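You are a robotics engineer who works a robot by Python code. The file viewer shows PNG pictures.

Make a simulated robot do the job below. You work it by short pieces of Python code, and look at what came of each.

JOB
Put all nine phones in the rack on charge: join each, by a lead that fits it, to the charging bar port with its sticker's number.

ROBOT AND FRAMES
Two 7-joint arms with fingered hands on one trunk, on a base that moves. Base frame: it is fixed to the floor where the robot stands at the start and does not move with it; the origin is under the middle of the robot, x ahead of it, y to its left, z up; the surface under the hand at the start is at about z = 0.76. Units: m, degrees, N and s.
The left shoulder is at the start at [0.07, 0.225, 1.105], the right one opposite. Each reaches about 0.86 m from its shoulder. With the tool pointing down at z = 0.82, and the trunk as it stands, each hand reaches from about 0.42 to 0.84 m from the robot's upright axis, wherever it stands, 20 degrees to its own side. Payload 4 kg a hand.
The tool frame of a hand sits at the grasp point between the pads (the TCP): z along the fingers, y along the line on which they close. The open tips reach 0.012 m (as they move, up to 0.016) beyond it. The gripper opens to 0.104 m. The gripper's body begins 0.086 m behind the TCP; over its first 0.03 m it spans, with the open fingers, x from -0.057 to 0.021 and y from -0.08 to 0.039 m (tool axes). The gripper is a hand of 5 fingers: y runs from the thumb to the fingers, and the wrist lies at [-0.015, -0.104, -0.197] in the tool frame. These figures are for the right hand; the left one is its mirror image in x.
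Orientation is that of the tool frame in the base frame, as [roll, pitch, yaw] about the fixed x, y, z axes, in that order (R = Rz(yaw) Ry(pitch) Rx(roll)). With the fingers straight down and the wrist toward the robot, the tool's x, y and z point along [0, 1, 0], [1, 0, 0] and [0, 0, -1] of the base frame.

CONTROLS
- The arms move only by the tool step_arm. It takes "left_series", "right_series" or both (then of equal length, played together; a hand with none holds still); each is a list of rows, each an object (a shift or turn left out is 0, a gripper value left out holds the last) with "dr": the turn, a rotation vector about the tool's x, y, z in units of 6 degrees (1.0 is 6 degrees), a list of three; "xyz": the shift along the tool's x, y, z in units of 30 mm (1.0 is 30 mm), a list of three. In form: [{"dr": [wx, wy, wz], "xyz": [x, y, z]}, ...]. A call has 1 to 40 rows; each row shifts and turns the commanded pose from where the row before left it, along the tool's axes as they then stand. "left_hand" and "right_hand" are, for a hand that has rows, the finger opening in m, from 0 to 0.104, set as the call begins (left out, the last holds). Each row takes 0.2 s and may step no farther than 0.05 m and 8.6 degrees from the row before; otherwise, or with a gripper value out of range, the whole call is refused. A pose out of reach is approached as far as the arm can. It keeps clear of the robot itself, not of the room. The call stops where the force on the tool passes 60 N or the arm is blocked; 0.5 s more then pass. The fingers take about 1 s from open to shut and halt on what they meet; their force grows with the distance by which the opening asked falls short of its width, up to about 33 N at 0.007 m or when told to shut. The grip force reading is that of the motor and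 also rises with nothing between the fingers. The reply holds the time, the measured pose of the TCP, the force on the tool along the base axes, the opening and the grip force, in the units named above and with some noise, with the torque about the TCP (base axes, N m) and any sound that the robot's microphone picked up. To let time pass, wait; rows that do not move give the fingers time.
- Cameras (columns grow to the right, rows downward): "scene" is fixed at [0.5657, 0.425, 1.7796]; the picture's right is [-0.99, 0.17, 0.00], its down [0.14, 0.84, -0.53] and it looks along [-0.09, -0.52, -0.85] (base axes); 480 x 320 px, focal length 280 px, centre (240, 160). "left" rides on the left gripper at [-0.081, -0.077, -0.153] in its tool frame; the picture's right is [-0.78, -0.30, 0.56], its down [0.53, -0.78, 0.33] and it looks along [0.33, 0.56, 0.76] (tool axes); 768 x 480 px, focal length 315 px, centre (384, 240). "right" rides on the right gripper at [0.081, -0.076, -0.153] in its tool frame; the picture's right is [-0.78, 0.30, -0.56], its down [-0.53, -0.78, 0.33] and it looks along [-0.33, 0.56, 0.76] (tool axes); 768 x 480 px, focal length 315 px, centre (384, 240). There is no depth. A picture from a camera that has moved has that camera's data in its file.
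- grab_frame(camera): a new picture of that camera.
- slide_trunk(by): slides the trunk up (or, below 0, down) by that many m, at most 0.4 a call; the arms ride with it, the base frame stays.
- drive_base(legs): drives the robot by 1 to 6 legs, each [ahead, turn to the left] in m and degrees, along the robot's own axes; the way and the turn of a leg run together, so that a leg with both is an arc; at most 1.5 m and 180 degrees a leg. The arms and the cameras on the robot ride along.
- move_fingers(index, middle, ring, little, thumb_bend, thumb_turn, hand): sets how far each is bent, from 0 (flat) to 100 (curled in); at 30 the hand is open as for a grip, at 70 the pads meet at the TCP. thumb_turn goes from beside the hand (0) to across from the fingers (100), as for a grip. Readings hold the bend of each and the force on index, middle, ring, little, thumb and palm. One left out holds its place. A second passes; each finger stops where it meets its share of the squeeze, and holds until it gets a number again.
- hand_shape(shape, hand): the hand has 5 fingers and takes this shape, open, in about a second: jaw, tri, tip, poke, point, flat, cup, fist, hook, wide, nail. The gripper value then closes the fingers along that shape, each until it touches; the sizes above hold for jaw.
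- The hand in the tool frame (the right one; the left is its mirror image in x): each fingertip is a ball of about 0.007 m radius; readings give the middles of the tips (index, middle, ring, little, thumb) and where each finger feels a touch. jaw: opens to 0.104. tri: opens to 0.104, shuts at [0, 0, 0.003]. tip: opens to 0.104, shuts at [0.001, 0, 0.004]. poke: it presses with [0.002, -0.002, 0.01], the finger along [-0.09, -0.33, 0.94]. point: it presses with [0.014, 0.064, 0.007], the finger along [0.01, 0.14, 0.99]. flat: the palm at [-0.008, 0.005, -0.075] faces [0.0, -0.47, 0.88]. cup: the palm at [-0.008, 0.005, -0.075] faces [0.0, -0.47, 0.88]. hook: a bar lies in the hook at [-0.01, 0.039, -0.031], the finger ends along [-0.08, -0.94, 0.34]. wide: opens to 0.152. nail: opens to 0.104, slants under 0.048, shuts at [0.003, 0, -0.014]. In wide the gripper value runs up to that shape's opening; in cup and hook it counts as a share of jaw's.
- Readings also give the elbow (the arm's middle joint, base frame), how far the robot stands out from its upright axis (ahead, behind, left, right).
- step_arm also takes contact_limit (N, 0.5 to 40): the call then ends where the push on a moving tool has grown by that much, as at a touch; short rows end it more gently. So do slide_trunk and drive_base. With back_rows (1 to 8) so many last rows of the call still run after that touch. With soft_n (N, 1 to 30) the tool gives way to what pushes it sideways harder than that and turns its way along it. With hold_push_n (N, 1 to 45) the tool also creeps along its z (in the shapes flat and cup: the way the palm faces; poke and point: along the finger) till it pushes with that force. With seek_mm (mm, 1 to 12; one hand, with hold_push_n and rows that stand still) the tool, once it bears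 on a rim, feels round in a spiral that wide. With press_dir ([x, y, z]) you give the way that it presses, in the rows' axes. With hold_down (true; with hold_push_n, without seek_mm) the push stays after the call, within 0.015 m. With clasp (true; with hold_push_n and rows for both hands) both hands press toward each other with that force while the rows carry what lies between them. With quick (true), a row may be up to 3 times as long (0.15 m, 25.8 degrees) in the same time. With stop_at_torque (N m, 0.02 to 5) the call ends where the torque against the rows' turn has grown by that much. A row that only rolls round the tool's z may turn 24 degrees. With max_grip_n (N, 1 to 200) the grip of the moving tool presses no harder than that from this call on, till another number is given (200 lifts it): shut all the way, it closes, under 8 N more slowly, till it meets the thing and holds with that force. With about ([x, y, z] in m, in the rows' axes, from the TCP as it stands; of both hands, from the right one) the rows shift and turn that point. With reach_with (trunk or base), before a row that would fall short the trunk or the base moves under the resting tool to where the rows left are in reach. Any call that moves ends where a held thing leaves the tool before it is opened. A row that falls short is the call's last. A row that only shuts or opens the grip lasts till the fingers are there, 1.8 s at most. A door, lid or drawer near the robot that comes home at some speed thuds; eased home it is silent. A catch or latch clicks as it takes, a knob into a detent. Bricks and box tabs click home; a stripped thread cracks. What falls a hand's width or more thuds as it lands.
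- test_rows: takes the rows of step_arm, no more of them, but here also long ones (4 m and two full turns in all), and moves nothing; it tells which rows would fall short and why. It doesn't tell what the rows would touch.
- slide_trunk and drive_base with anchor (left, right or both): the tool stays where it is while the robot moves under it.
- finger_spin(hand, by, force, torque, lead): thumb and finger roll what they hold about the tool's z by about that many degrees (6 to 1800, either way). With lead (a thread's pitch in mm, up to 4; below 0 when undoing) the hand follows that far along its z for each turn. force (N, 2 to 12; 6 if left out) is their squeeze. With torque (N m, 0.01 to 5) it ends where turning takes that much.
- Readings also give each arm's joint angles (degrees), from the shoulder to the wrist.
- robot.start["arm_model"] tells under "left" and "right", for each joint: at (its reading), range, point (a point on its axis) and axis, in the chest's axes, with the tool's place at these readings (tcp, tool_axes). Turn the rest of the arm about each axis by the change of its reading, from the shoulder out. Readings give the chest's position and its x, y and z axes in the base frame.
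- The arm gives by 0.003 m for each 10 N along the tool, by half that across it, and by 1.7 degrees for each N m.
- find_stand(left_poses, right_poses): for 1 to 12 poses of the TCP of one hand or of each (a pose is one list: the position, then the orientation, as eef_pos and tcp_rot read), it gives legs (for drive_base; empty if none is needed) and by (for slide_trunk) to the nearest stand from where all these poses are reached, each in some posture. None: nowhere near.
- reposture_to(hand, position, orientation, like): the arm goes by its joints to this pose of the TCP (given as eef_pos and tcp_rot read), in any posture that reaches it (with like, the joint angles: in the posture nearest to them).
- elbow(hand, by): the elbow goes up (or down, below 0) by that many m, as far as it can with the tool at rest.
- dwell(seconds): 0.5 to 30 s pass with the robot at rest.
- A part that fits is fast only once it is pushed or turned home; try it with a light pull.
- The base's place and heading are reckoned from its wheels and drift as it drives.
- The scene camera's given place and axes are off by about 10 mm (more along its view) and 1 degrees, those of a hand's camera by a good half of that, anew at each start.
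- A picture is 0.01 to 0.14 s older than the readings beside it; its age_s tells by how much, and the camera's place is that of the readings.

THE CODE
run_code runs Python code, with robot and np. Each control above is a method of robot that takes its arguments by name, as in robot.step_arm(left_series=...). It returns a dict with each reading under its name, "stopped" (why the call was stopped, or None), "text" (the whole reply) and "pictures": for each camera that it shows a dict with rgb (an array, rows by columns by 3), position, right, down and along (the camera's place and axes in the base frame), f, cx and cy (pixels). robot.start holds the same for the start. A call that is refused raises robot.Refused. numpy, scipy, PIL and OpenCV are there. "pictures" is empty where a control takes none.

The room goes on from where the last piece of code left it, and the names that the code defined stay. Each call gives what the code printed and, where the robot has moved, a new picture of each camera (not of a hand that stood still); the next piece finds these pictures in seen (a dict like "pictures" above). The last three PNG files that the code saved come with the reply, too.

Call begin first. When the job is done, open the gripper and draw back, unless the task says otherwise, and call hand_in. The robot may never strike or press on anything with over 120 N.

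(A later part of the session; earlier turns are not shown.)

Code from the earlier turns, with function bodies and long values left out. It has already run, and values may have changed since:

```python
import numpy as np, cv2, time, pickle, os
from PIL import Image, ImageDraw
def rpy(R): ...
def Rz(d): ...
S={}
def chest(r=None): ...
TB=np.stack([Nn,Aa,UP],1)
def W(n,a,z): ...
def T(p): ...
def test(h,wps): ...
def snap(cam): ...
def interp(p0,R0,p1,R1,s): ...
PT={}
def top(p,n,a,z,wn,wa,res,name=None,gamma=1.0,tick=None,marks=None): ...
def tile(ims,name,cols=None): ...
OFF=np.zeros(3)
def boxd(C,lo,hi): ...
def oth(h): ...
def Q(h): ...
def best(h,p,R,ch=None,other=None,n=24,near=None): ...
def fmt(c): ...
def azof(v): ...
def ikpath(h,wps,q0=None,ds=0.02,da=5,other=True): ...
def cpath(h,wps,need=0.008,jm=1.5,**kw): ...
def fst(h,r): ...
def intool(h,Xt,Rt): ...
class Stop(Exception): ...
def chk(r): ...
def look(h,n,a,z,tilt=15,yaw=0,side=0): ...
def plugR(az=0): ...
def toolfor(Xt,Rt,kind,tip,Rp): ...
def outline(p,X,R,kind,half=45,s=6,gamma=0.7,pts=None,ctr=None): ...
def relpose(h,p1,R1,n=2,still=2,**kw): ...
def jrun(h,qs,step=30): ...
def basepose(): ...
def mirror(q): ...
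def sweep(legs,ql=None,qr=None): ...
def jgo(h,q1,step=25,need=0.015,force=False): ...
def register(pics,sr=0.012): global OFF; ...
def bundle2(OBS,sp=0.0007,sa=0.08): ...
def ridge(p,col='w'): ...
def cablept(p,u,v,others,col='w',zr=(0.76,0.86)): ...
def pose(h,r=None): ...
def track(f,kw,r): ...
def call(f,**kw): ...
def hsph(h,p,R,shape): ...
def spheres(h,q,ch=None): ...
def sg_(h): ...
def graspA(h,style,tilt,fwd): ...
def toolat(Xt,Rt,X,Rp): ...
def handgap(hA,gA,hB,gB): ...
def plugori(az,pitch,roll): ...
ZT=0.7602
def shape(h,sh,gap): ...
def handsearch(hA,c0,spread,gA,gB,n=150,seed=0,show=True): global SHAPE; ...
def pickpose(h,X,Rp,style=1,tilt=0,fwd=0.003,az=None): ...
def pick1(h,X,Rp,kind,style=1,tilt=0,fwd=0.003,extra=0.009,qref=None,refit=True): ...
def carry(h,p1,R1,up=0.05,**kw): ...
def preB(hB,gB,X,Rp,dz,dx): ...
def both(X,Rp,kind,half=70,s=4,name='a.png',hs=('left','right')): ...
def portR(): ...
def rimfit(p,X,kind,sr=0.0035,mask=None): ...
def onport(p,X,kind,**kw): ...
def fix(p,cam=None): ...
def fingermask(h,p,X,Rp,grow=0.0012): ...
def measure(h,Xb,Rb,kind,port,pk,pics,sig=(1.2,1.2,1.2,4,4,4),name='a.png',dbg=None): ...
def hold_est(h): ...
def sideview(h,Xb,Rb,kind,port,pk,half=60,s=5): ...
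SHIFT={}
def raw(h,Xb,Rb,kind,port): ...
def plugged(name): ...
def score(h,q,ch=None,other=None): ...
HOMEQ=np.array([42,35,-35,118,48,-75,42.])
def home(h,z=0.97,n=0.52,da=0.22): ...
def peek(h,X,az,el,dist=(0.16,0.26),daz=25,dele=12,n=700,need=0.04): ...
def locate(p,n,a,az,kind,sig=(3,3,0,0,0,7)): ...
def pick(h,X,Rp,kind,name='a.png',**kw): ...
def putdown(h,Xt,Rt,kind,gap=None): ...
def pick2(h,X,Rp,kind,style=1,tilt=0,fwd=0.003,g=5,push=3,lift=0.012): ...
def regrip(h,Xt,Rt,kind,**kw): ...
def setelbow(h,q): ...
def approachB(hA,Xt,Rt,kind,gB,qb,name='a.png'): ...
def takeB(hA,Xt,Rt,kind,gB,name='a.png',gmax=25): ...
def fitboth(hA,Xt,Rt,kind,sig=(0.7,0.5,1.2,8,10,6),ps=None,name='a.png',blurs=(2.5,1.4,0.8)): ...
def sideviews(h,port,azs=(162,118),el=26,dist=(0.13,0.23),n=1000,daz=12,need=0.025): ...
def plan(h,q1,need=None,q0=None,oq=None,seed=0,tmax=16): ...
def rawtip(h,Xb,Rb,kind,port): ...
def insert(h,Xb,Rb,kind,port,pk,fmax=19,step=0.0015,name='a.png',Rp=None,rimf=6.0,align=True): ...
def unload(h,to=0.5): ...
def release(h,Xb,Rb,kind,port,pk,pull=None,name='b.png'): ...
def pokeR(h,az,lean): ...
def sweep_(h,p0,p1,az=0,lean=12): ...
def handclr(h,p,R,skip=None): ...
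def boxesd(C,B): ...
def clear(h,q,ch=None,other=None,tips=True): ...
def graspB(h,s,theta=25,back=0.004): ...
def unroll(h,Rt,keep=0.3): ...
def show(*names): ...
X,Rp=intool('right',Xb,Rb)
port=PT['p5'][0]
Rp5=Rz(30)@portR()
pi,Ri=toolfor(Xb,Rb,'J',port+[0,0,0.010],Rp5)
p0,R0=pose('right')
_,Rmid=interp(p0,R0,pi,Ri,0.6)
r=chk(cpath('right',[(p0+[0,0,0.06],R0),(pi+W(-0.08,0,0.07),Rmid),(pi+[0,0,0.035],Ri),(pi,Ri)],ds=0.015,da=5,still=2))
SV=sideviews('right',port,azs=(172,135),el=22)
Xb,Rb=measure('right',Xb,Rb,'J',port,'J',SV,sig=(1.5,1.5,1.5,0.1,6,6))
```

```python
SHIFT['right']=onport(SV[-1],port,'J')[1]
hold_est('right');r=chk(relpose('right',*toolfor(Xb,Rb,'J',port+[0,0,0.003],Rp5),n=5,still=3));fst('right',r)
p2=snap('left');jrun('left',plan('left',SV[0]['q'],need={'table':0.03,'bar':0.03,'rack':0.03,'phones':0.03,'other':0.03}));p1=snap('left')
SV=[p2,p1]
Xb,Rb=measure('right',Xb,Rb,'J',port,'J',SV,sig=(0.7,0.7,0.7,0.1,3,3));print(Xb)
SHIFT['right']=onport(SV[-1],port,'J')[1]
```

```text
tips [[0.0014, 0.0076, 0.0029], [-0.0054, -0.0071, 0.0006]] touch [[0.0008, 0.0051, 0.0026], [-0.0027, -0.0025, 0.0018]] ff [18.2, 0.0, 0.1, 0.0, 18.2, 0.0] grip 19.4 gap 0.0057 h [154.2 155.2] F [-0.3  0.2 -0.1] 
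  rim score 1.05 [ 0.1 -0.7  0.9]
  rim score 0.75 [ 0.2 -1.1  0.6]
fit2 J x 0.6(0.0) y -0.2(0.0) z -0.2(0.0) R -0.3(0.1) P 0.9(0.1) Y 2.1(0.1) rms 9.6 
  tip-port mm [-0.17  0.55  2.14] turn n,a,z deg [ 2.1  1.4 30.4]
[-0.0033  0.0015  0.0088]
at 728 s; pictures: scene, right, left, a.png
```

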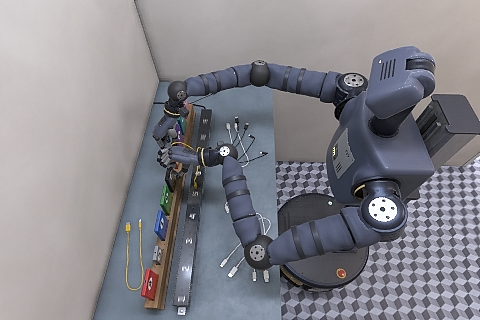

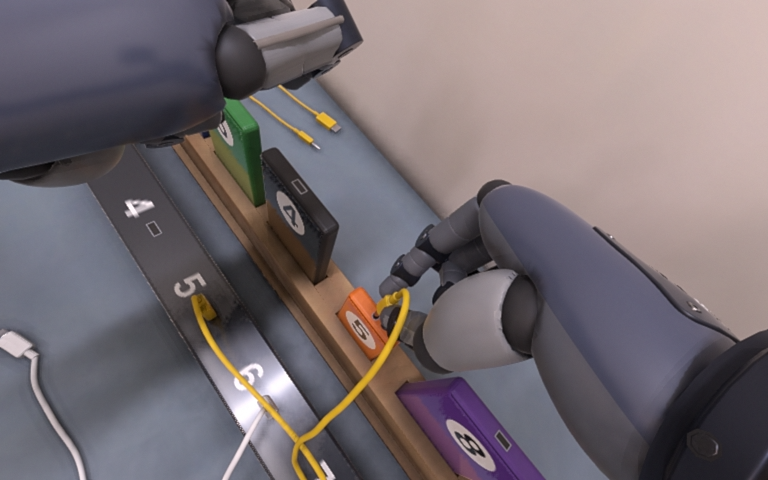

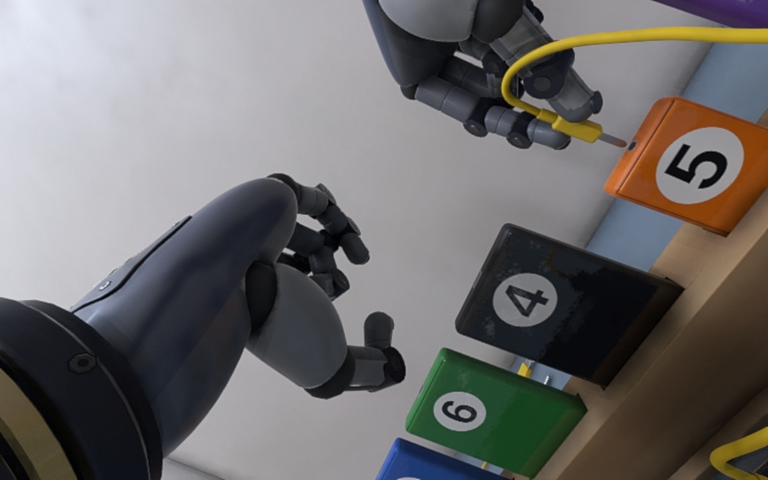

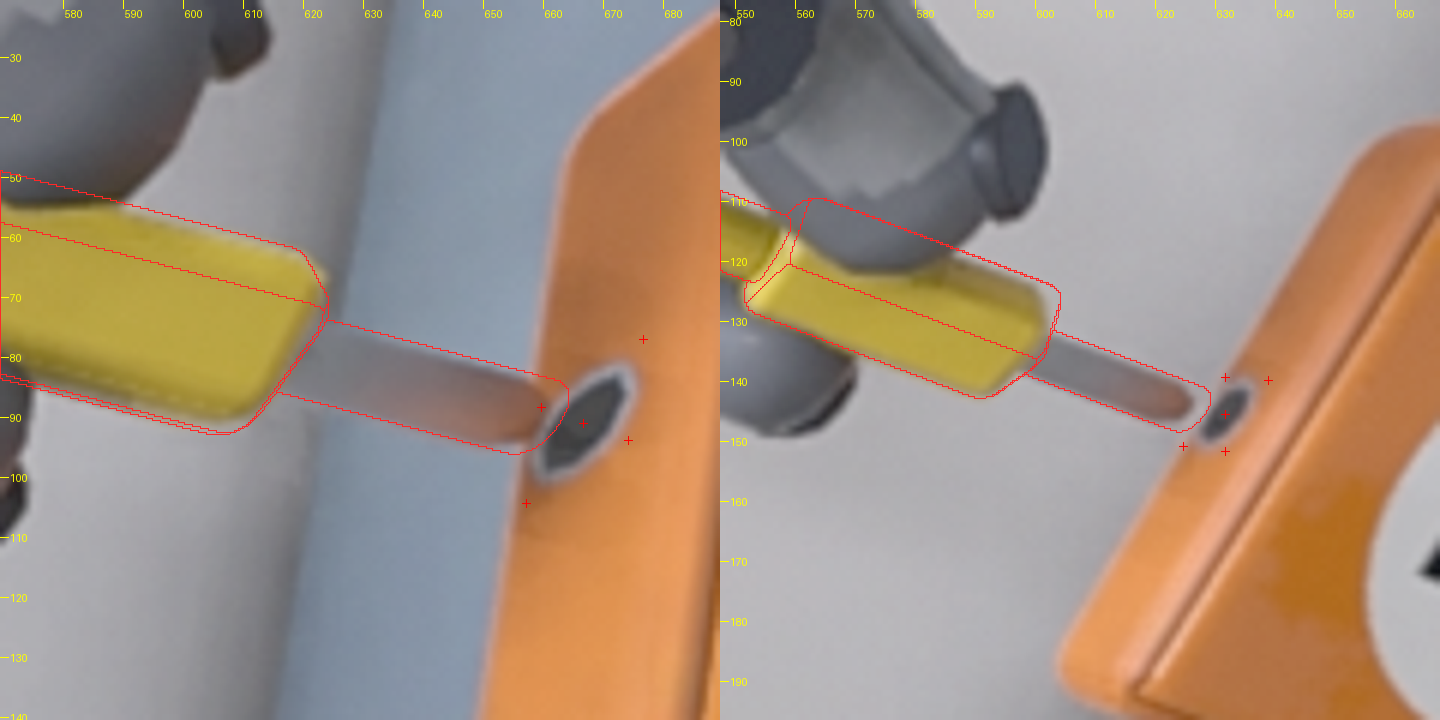

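```python
ok=insert('right',Xb,Rb,'J',port,'J',fmax=16,step=0.0015,Rp=Rp5,rimf=4.0);print(ok);fst('right',S)
```

```text
[0.9 0.  0.3] [-0.3 -0.2 -0.1]
    [-0.3  0.2 -2.9] [-0.1 -0.3 -0.2]
    [ 0.5  0.5 -3.5] [-0.1 -0.2 -0.3]
    [ 0.3 -0.3 -3.6] [-0.1 -0.2  0.6]
    [ 0.6 -0.2 -4. ] [-0.2 -0.3  1.6]
    [-1.3  0.8 -6.3] [ 0.1 -0.   2.6]
    [ 0.5  1.6 -8. ] [-0.3 -0.5  2.8]
    [-0.2  0.5 -8.5] [ 0.1 -0.3  3.2]
    [-0.2  0.4 -9. ] [-0.4 -0.5  3.1]
    [ -0.3   1.  -10.6] [-0.2 -0.2  4.5]
    [  0.3   1.9 -10.6] [-0.1 -0.5  5.7]
    [  1.9   1.1 -11.4] [-0.  -0.5  7. ]
    [  0.1   1.  -11.9] [ 0.1 -0.4  8.3]
    [  1.1   0.4 -15.2] [0.1 0.  8.5]
  > heard: snap
    [ -0.    0.  -16.1] [ 0.3 -0.3  7. ]
    [  0.3   1.9 -16. ] [ 0.1 -0.3  7.4]
True
  tips [[0.0014, 0.0076, 0.0029], [-0.0074, -0.0068, 0.0023]] touch [[-0.0005, 0.0039, 0.0018], [-0.0039, -0.0021, 0.0025]] ff [19.8, 0.0, 0.0, 0.1, 20.2, 0.0] grip 20.2 gap 0.0061 h [135.1 133.9] F [ 0.1 -0.3  7.4]
at 745 s; pictures: scene, right, a.png
```

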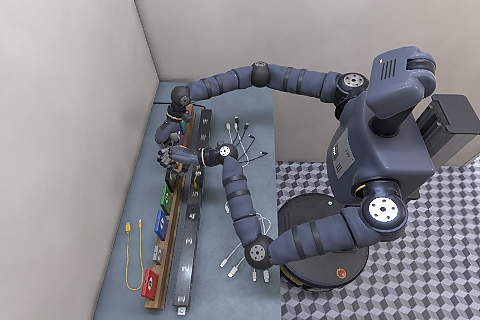

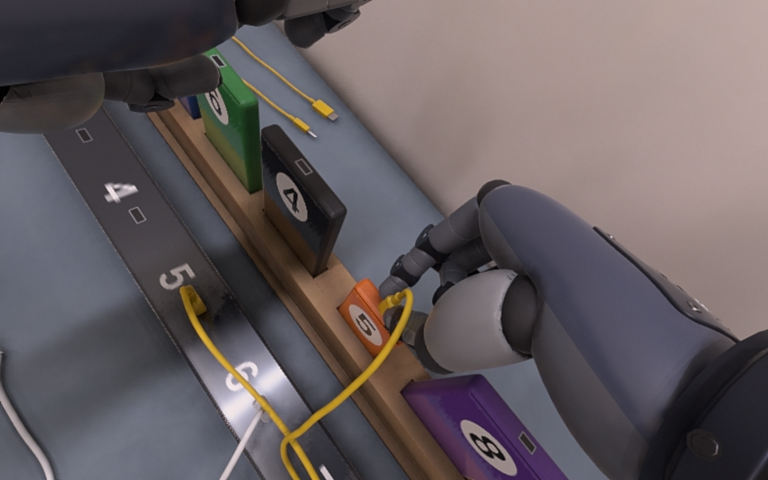

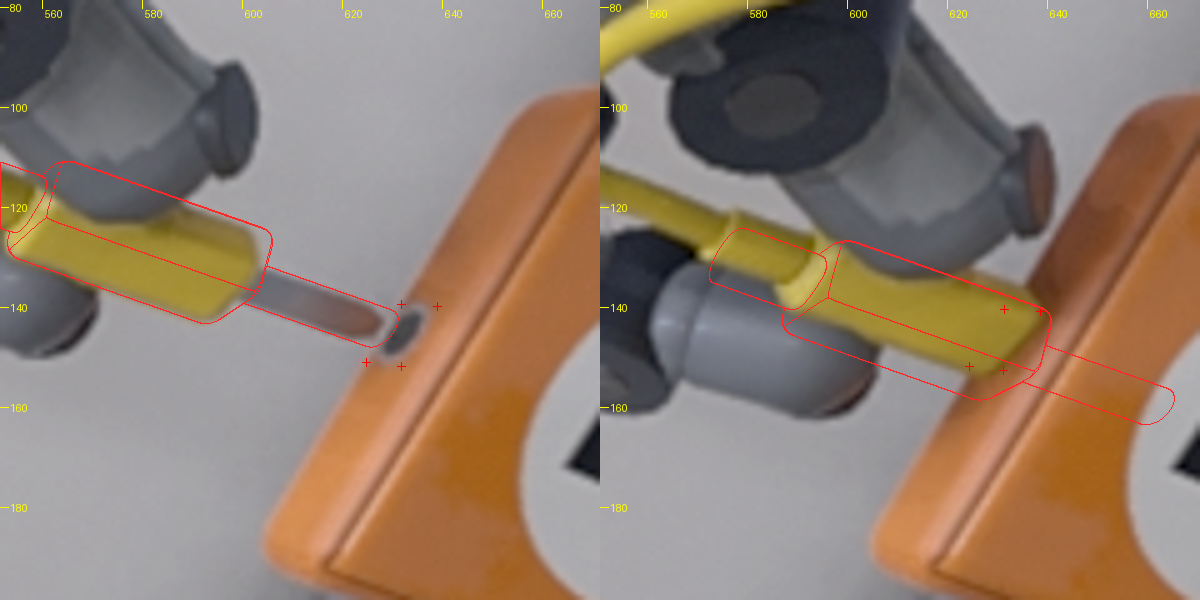

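```python
release('right',Xb,Rb,'J',port,'J');plugged('p5')
Image.fromarray(snap('left')['rgb']).save('a.png')
```

```text
force before opening -0.87
at 754 s; pictures: scene, right, b.png, a.png
```

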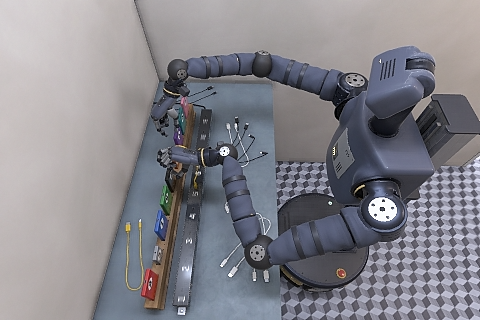

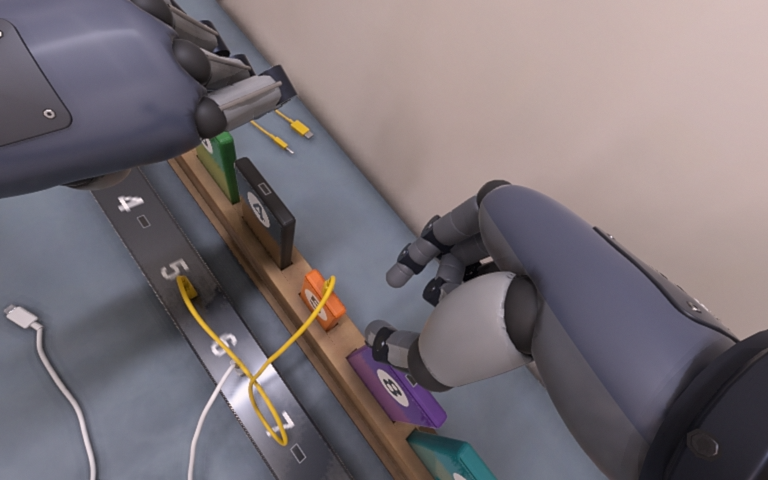

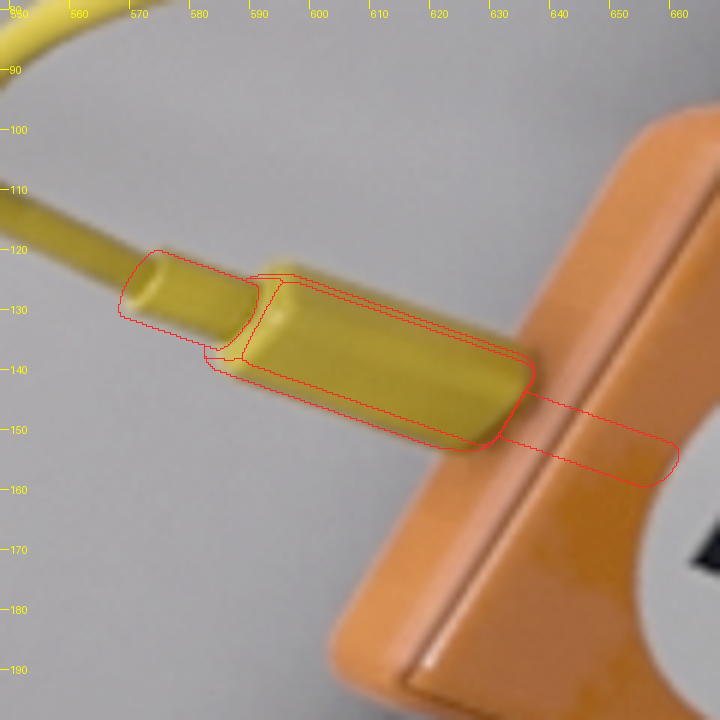

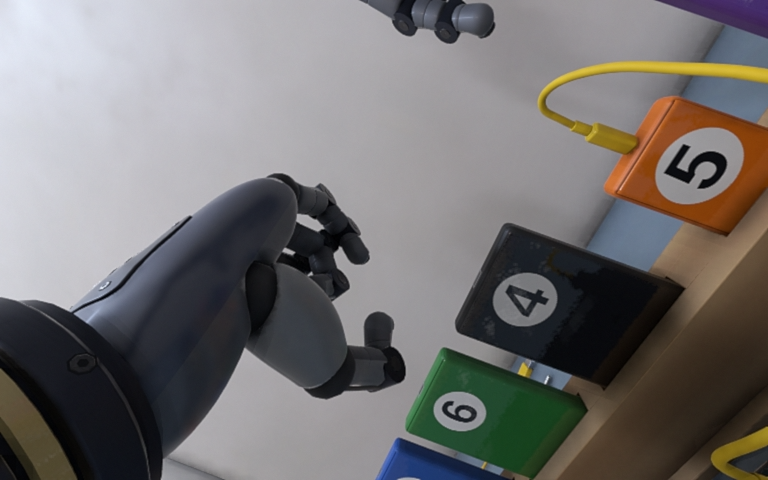

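```python
home('left',1.0);home('right',1.0)
pA=look('left',0.44,0.24,1.0,tilt=5)
top(pA,0.47,0.24,ZT+0.003,0.30,0.40,0.0003,'a.png')
Image.fromarray(pA['rgb']).save('b.png')
show('top','cablept','guess','sweep_','pokeR')
```

```text
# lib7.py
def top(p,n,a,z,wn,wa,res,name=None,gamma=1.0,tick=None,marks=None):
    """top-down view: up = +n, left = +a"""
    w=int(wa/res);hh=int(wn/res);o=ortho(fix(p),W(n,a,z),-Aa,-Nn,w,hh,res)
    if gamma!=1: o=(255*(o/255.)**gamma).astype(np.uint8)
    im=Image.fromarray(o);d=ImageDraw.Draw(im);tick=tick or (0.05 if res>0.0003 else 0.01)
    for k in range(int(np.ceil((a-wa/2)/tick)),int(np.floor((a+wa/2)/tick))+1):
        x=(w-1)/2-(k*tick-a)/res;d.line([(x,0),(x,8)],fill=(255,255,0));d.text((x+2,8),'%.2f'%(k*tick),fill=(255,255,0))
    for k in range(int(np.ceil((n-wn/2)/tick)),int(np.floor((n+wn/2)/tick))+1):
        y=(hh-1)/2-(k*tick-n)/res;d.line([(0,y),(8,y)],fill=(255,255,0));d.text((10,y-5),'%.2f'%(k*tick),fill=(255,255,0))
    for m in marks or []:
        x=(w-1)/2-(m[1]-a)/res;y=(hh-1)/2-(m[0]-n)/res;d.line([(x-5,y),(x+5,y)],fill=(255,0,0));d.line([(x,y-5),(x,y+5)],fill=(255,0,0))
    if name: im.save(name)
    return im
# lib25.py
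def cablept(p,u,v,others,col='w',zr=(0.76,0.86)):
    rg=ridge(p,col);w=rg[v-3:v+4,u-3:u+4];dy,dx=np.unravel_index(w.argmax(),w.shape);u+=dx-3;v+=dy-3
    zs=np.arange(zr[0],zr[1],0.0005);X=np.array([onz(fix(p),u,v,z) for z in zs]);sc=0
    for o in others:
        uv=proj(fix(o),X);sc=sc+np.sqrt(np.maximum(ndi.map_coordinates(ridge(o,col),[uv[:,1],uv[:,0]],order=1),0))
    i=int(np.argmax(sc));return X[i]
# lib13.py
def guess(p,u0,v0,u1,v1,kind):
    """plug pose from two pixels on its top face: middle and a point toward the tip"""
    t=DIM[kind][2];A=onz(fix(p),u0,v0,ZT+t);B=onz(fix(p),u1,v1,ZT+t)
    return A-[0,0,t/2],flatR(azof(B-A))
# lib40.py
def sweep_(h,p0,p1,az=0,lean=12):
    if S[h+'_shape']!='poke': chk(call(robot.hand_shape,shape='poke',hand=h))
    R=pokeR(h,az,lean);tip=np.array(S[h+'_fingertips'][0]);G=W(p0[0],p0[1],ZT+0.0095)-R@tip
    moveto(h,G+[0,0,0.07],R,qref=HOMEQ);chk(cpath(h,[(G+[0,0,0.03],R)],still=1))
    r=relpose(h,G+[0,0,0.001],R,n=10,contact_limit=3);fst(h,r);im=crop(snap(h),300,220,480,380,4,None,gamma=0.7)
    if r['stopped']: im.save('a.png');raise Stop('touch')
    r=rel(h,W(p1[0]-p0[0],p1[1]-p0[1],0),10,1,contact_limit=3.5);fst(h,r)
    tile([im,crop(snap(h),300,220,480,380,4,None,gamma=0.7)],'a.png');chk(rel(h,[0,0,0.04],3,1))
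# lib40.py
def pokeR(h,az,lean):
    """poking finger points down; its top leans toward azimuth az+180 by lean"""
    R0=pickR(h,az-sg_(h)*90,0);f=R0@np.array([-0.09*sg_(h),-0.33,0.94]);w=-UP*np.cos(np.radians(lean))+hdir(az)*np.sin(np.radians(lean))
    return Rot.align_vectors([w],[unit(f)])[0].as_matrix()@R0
at 766 s; pictures: scene, right, left, a.png, b.png
```

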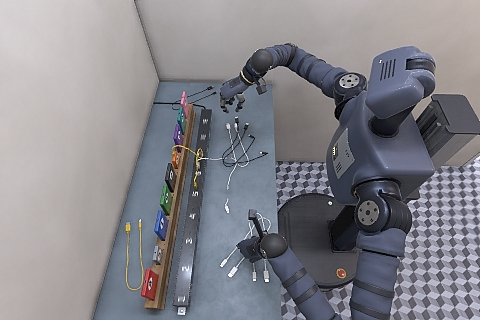

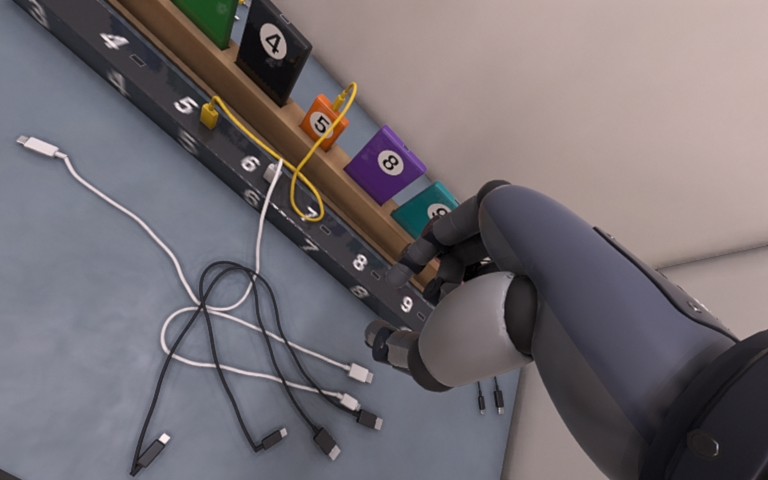

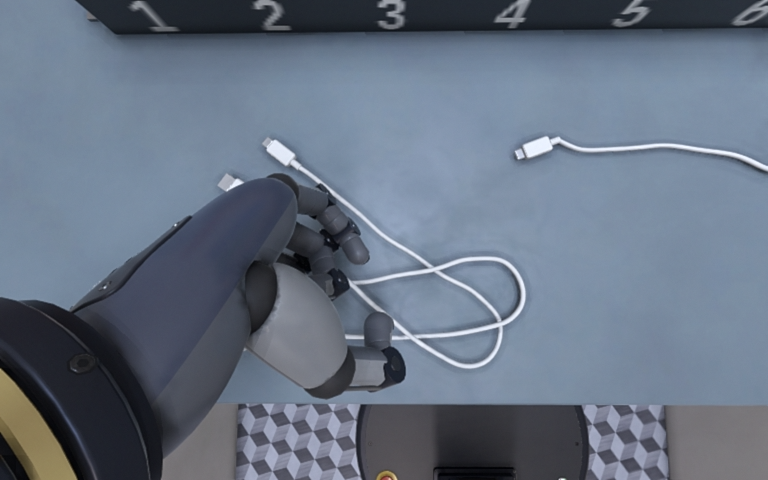

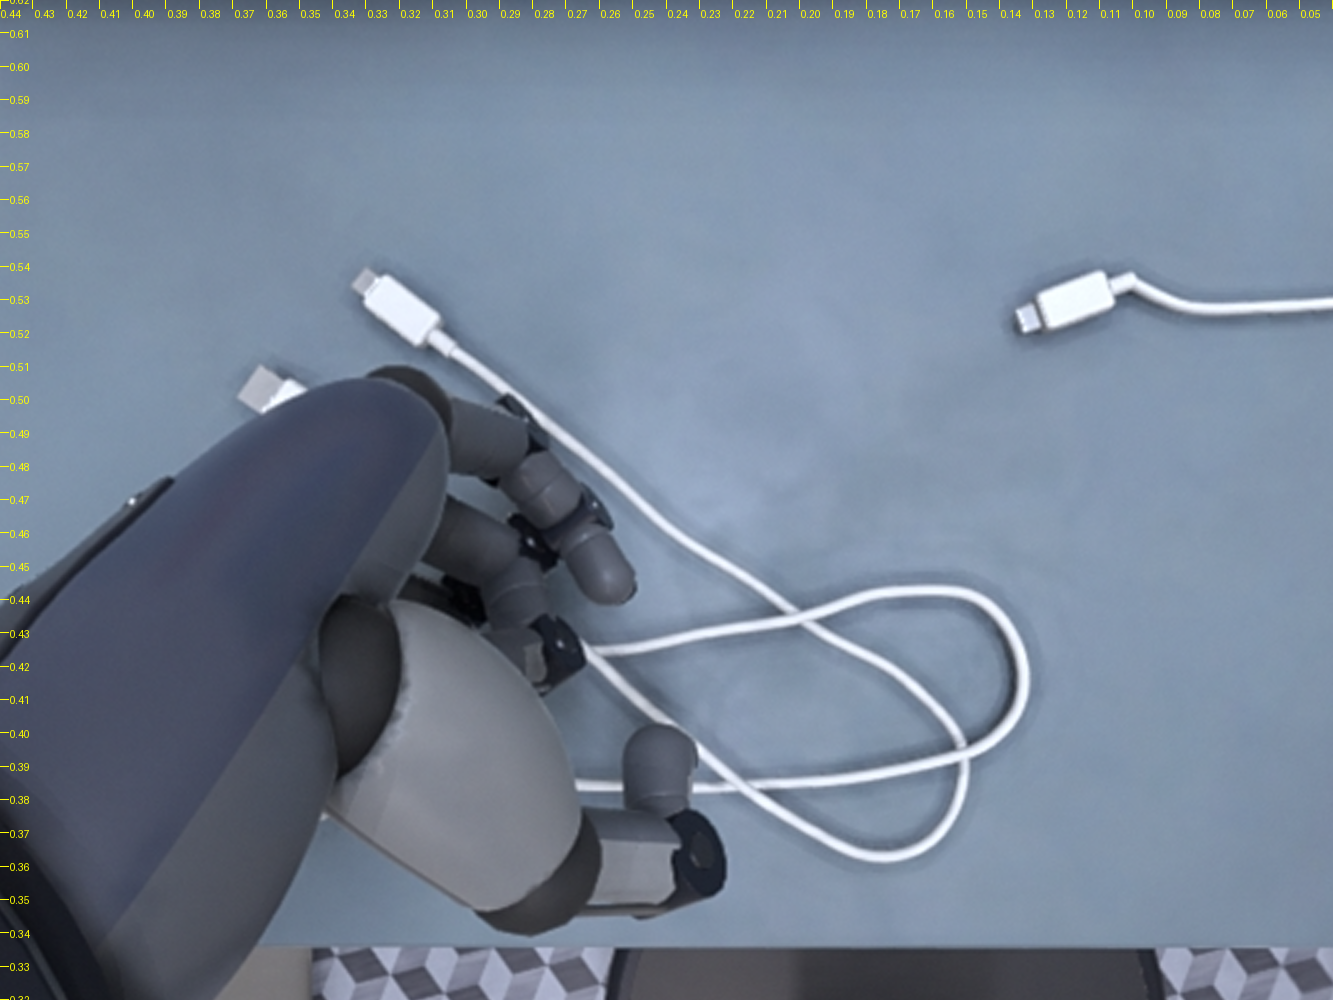

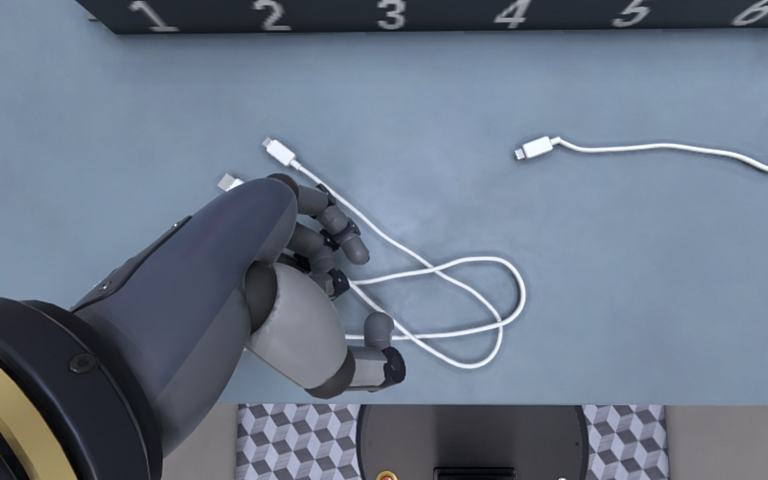

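```python
pA=look('left',0.45,0.37,0.97,tilt=5)
top(pA,0.45,0.27,ZT+0.003,0.24,0.32,0.00025,'a.png')
X,R=locate(pA,0.492,0.347,52,'A');outline(pA,X,R,'A',50,6).save('b.png')
port=PT['b4'][0]
for th in (10,15,25):
    gB=graspB('right',1,th,0.003);pe,Re=toolfor(*gB,'A',port+[0,0,-0.009],portR())
    C,r_=hsph('right',pe,Re,'tip');Ct=C@TB-OFF
    d5=boxd(Ct,(0.65,0.039,0.8),(0.658,0.056,0.84))-r_
    q,sc=best('right',pe,Re,near=Q('right'))
    print(th,handclr('right',pe,Re),'plug5',d5.min().round(3),q.round(),round(sc,2))
```

```text
fit2 A x -1.0(0.0) y -0.6(0.0) Y 2.5(0.1) rms 4.9 
  at [0.4918 0.3458 0.7642] az 54.5
10 [('rack', (np.float64(0.007), 5)), ('bar', (np.float64(0.008), 4))] plug5 0.026 [ 63.   4. -68.  78.  29. -78.  69.] 1.23
15 [('rack', (np.float64(0.007), 5)), ('bar', (np.float64(0.008), 4))] plug5 0.02 [ 61.   6. -66.  80.  29. -75.  70.] 1.33
25 [('rack', (np.float64(0.006), 5)), ('bar', (np.float64(0.008), 4))] plug5 0.01 [ 60.  12. -68.  84.  33. -65.  76.] 1.4
at 768 s; pictures: scene, left, a.png, b.png
```

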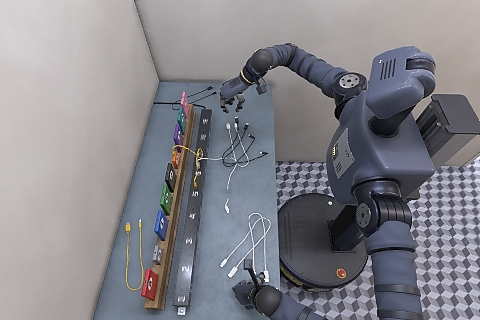

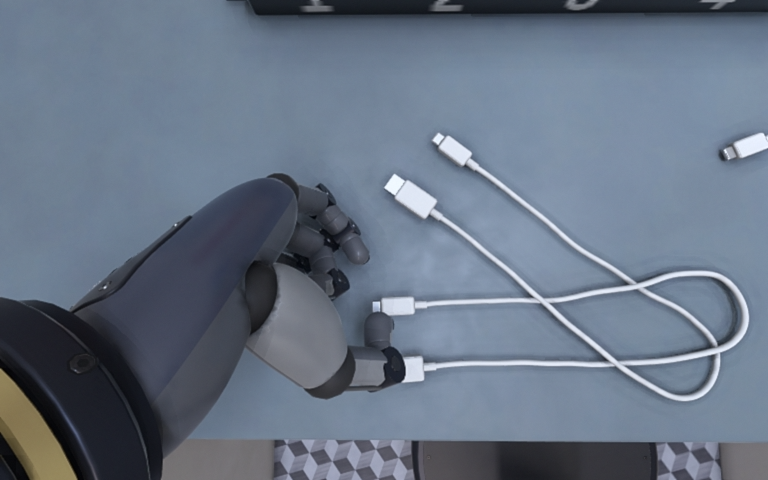

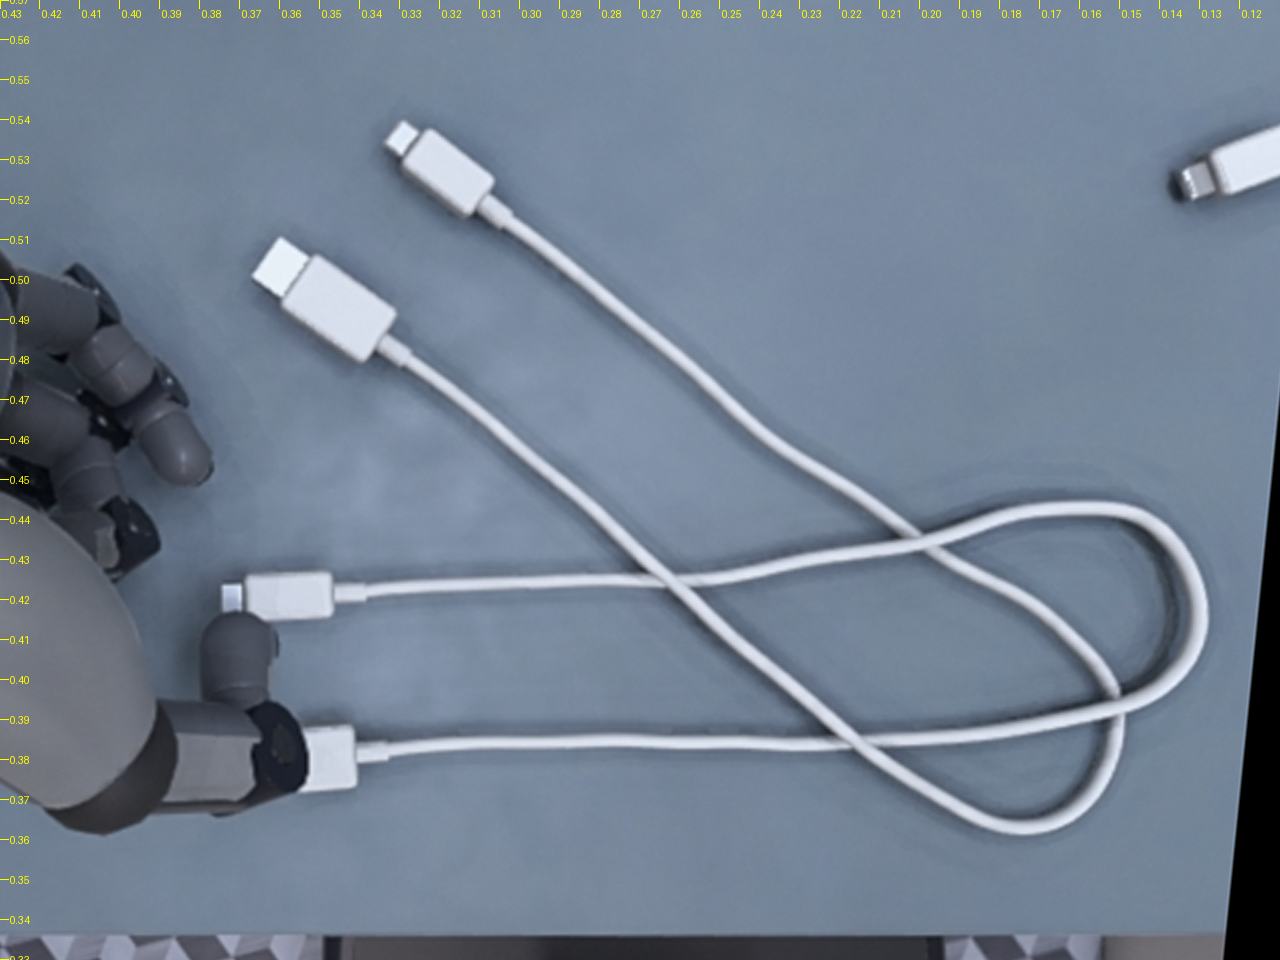

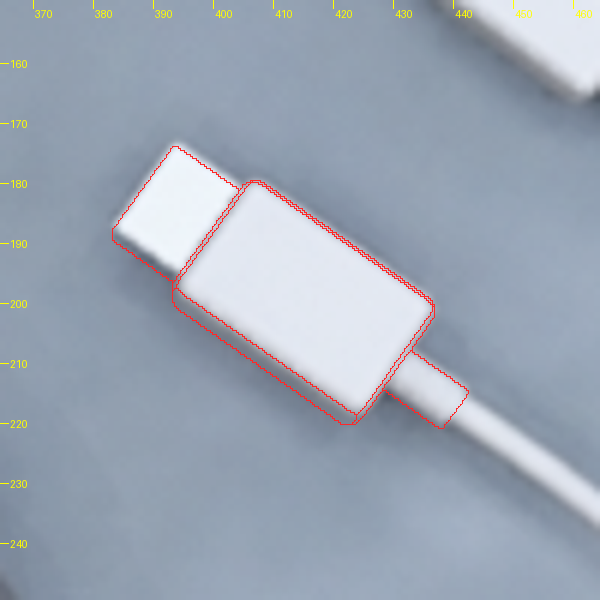

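```python
Xt,Rt=pick('left',X,R,'A',qref=HOMEQ);print(rpy(graspA('left',1,0,0)[1].T@Rt))
```

```text
fit2 A x 0.5(0.1) y 0.5(0.0) Y 0.3(0.2) rms 6.2 
  tips [[-0.0019, 0.0199, -0.0141], [-0.0033, -0.0197, -0.0153]] touch [[-0.0007, 0.0389, -0.0121]] ff [1.1, 0.0, 0.0, 0.0, 0.0, 0.0] grip 0.0 gap 0.0258 h [10.4 11.4] F [0.2 0.8 0.7] stopped in row 6 (left hand): the force on the tool changed by as much as was asked; the commanded pose now lies on the row's line, as far along as the tool got
  tips [[-0.0027, 0.0203, -0.014], [-0.0033, -0.0197, -0.0153]] touch [[-0.0008, 0.0367, -0.0122]] ff [2.4, 0.1, 0.0, 0.0, 0.0, 0.0] grip 0.1 gap 0.0246 h [10.3 11.4] F [0.  0.  2.7] 
  tips [[-0.0033, 0.0126, -0.014], [-0.0026, -0.0141, -0.0149]] touch [[-0.001, 0.0067, -0.0111], [-0.0028, -0.0091, -0.014]] ff [5.5, 0.0, 0.0, 0.1, 5.8, 0.0] grip 4.8 gap 0.0124 h [6.7 7.6] F [0.1 0.3 2.9] 
  tips [[-0.0033, 0.0126, -0.014], [-0.0026, -0.0141, -0.0149]] touch [[-0.0018, 0.0065, -0.0119], [-0.0024, -0.009, -0.0141]] ff [4.4, 0.0, 0.0, 0.0, 4.4, 0.0] grip 5.3 gap 0.0119 h [18.4 19.3] F [ 0.3 -0.1  0.1] 
fit2 A x -0.3(0.1) y 0.3(0.1) z -2.1(0.1) R 1.9(0.4) P -3.1(0.3) Y 0.1(0.2) rms 6.5 
  in hand [-0.006  -0.0007 -0.0092]
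[ 2.0313 -2.9747  0.1739]
at 782 s; pictures: scene, left, a.png
```

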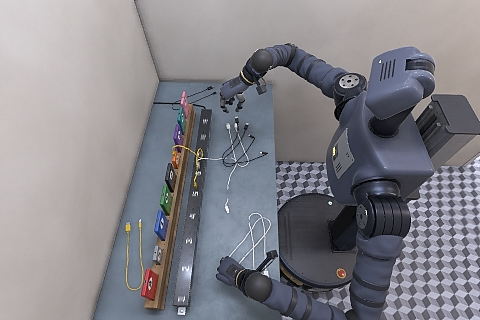

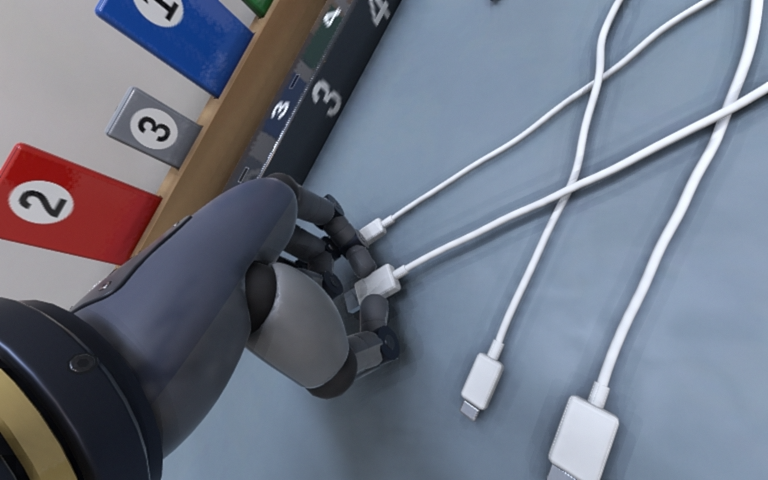

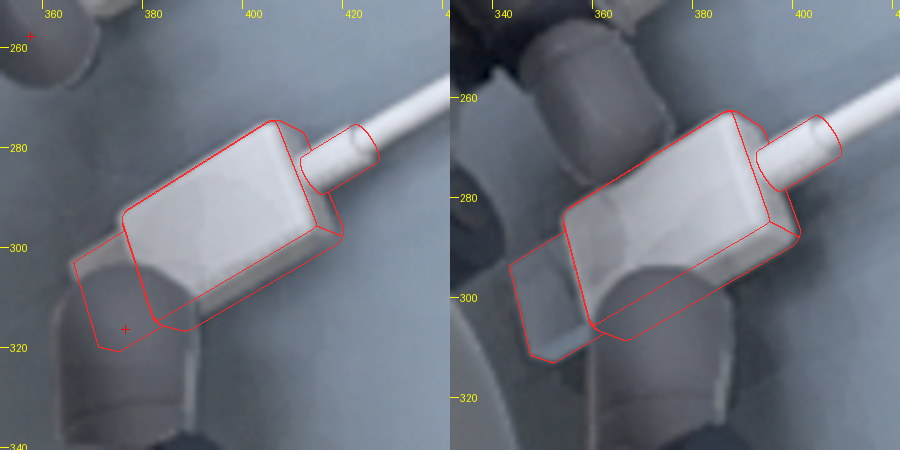

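```python
code='''
def present(hA,Xt,Rt,kind,theta=20,back=0.003,c0=None,spread=(0.03,0.04,0.025,15,12,12),up=0.05):
    hB=oth(hA);gA=graspA(hA,1,0,0.003);gB=graspB(hB,1,theta,back);a0=basepose_a()
    if c0 is None: c0=[0.53,a0+0.01*(-sg_(hA)),0.89,-40*sg_(hA),35,25*sg_(hA)]
    HX,HR,qa,qb=handsearch(hA,c0,np.array(spread),gA,gB)
    carry(hA,*toolat(Xt,Rt,HX,HR),up=up);setelbow(hA,qa);fst(hA,S)
    if min(S[hA+'_finger forces'][0],S[hA+'_finger forces'][4])<0.5: raise Stop('lost')
    Xt,Rt,ps=approachB(hA,Xt,Rt,kind,gB,qb);print('  in A',Xt,rpy(graspA(hA,1,0,0)[1].T@Rt).round(1))
    return Xt,Rt,gB
def basepose_a(): return T(chest()[0])[1]
def toport(hB,Xb,Rb,kind,port,Rp=None,hgt=0.008,via=None,lift=0.03,back=0.04,over=0.055):
    Rp=portR() if Rp is None else Rp
    pi,Ri=toolfor(Xb,Rb,kind,port+[0,0,hgt],Rp);p0,R0=pose(hB);_,Rmid=interp(p0,R0,pi,Ri,0.65)
    wps=[(p0+[0,0,lift],R0)]+([] if via is None else [(via,interp(p0,R0,pi,Ri,0.3)[1])])+[(pi+W(-back,0,0)-W(0,0,0)+[0,0,over],Rmid),(pi+[0,0,0.025],Ri),(pi,Ri)]
    r=chk(cpath(hB,wps,ds=0.015,da=5,still=2));fst(hB,r);return r
'''
open('lib44.py','w').write(code);exec(code)
print(W(0,0,0),T(chest()[0]),sg_('left'))
Xt,Rt,gB=present('left',Xt,Rt,'A',theta=18,c0=[0.52,0.06,0.89,40,35,-25])
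```

```text
[0. 0. 0.] [0.0407 0.0447 1.0975] -1
handover 1.2 [  0.527   0.071   0.882  37.724  27.187 -26.5  ] [ 35.  40. -42. 113.  75. -45.   9.] [ 53.  48. -79. 114.  50.   8.  -3.]
  tips [[-0.0033, 0.0126, -0.014], [-0.0026, -0.0141, -0.0149]] touch [[-0.0023, 0.0073, -0.0108], [-0.0017, -0.009, -0.0129]] ff [4.2, 0.0, 0.1, 0.1, 4.3, 0.0] grip 5.0 gap 0.0118 h [128.4 117.4] F [ 0.2  0.6 -0.1] 
fit2 A x 0.2(0.1) y 0.0(0.1) z -0.1(0.1) R 1.0(0.4) P -3.3(0.4) Y -0.6(0.2) rms 7.9 
  in A [-0.0058 -0.0008 -0.0091] [ 3.1 -6.2 -0.6]
at 798 s; pictures: scene, right, left, a.png
```

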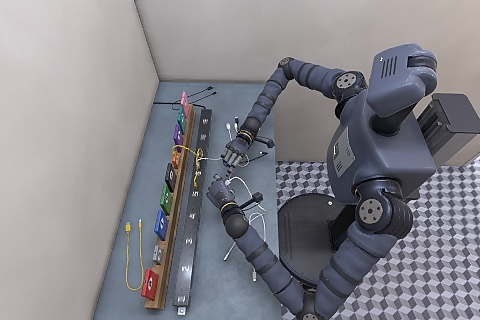

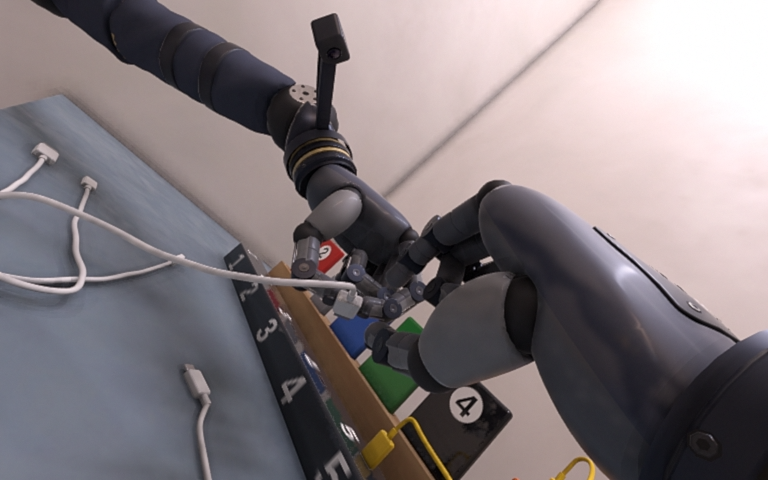

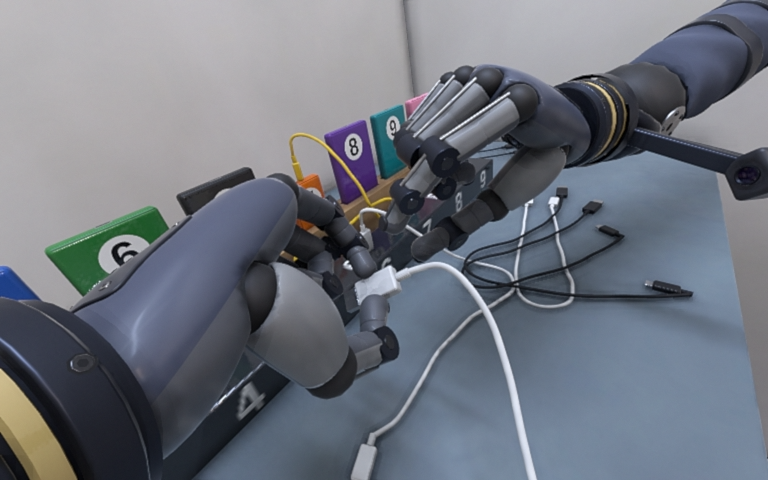

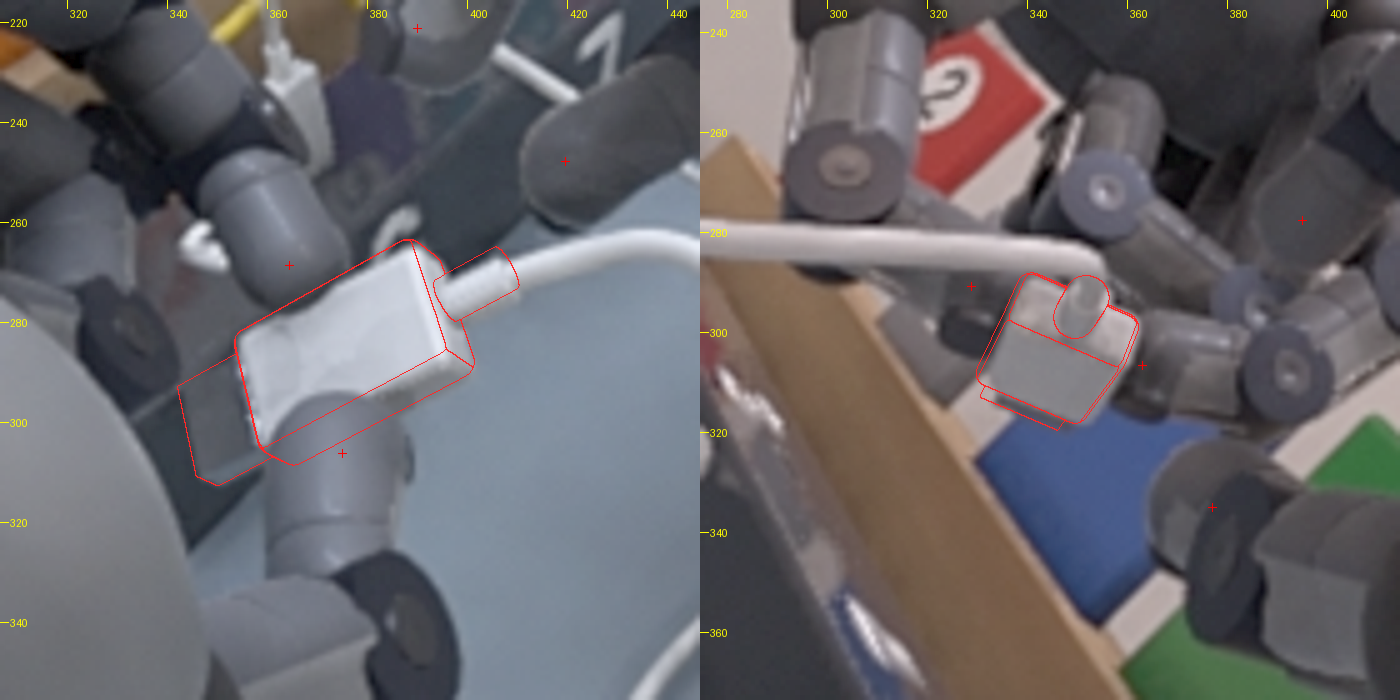

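```python
Xb,Rb=takeB('left',Xt,Rt,'A',gB,gmax=25);print(Xb)
home('left',1.0)
Image.fromarray(snap('scene')['rgb'][100:320,140:360]).resize((880,880),Image.LANCZOS).save('b.png')
```

```text
tips [[0.0006, 0.0068, 0.0028], [0.0003, -0.0115, 0.0013]] touch [[0.0014, 0.0039, 0.0027], [0.0009, -0.0055, 0.0027]] ff [7.2, 0.0, 0.0, 0.0, 7.5, 0.0] grip 10.0 gap 0.0094 h [126.6 112.2] F [-0.2 -0.5 -0.2] 
  tips [[0.0021, 0.0066, 0.003], [0.001, -0.0091, 0.0023]] touch [[0.0005, 0.0034, 0.003], [0.0013, -0.0049, 0.002]] ff [21.3, 0.0, 0.1, 0.1, 21.3, 0.0] grip 25.2 gap 0.0067 h [125.9 113.5] F [-0.2 -0.  -0.1] 
[-0.0004  0.0009  0.0053]
at 811 s; pictures: scene, right, left, a.png, b.png
```

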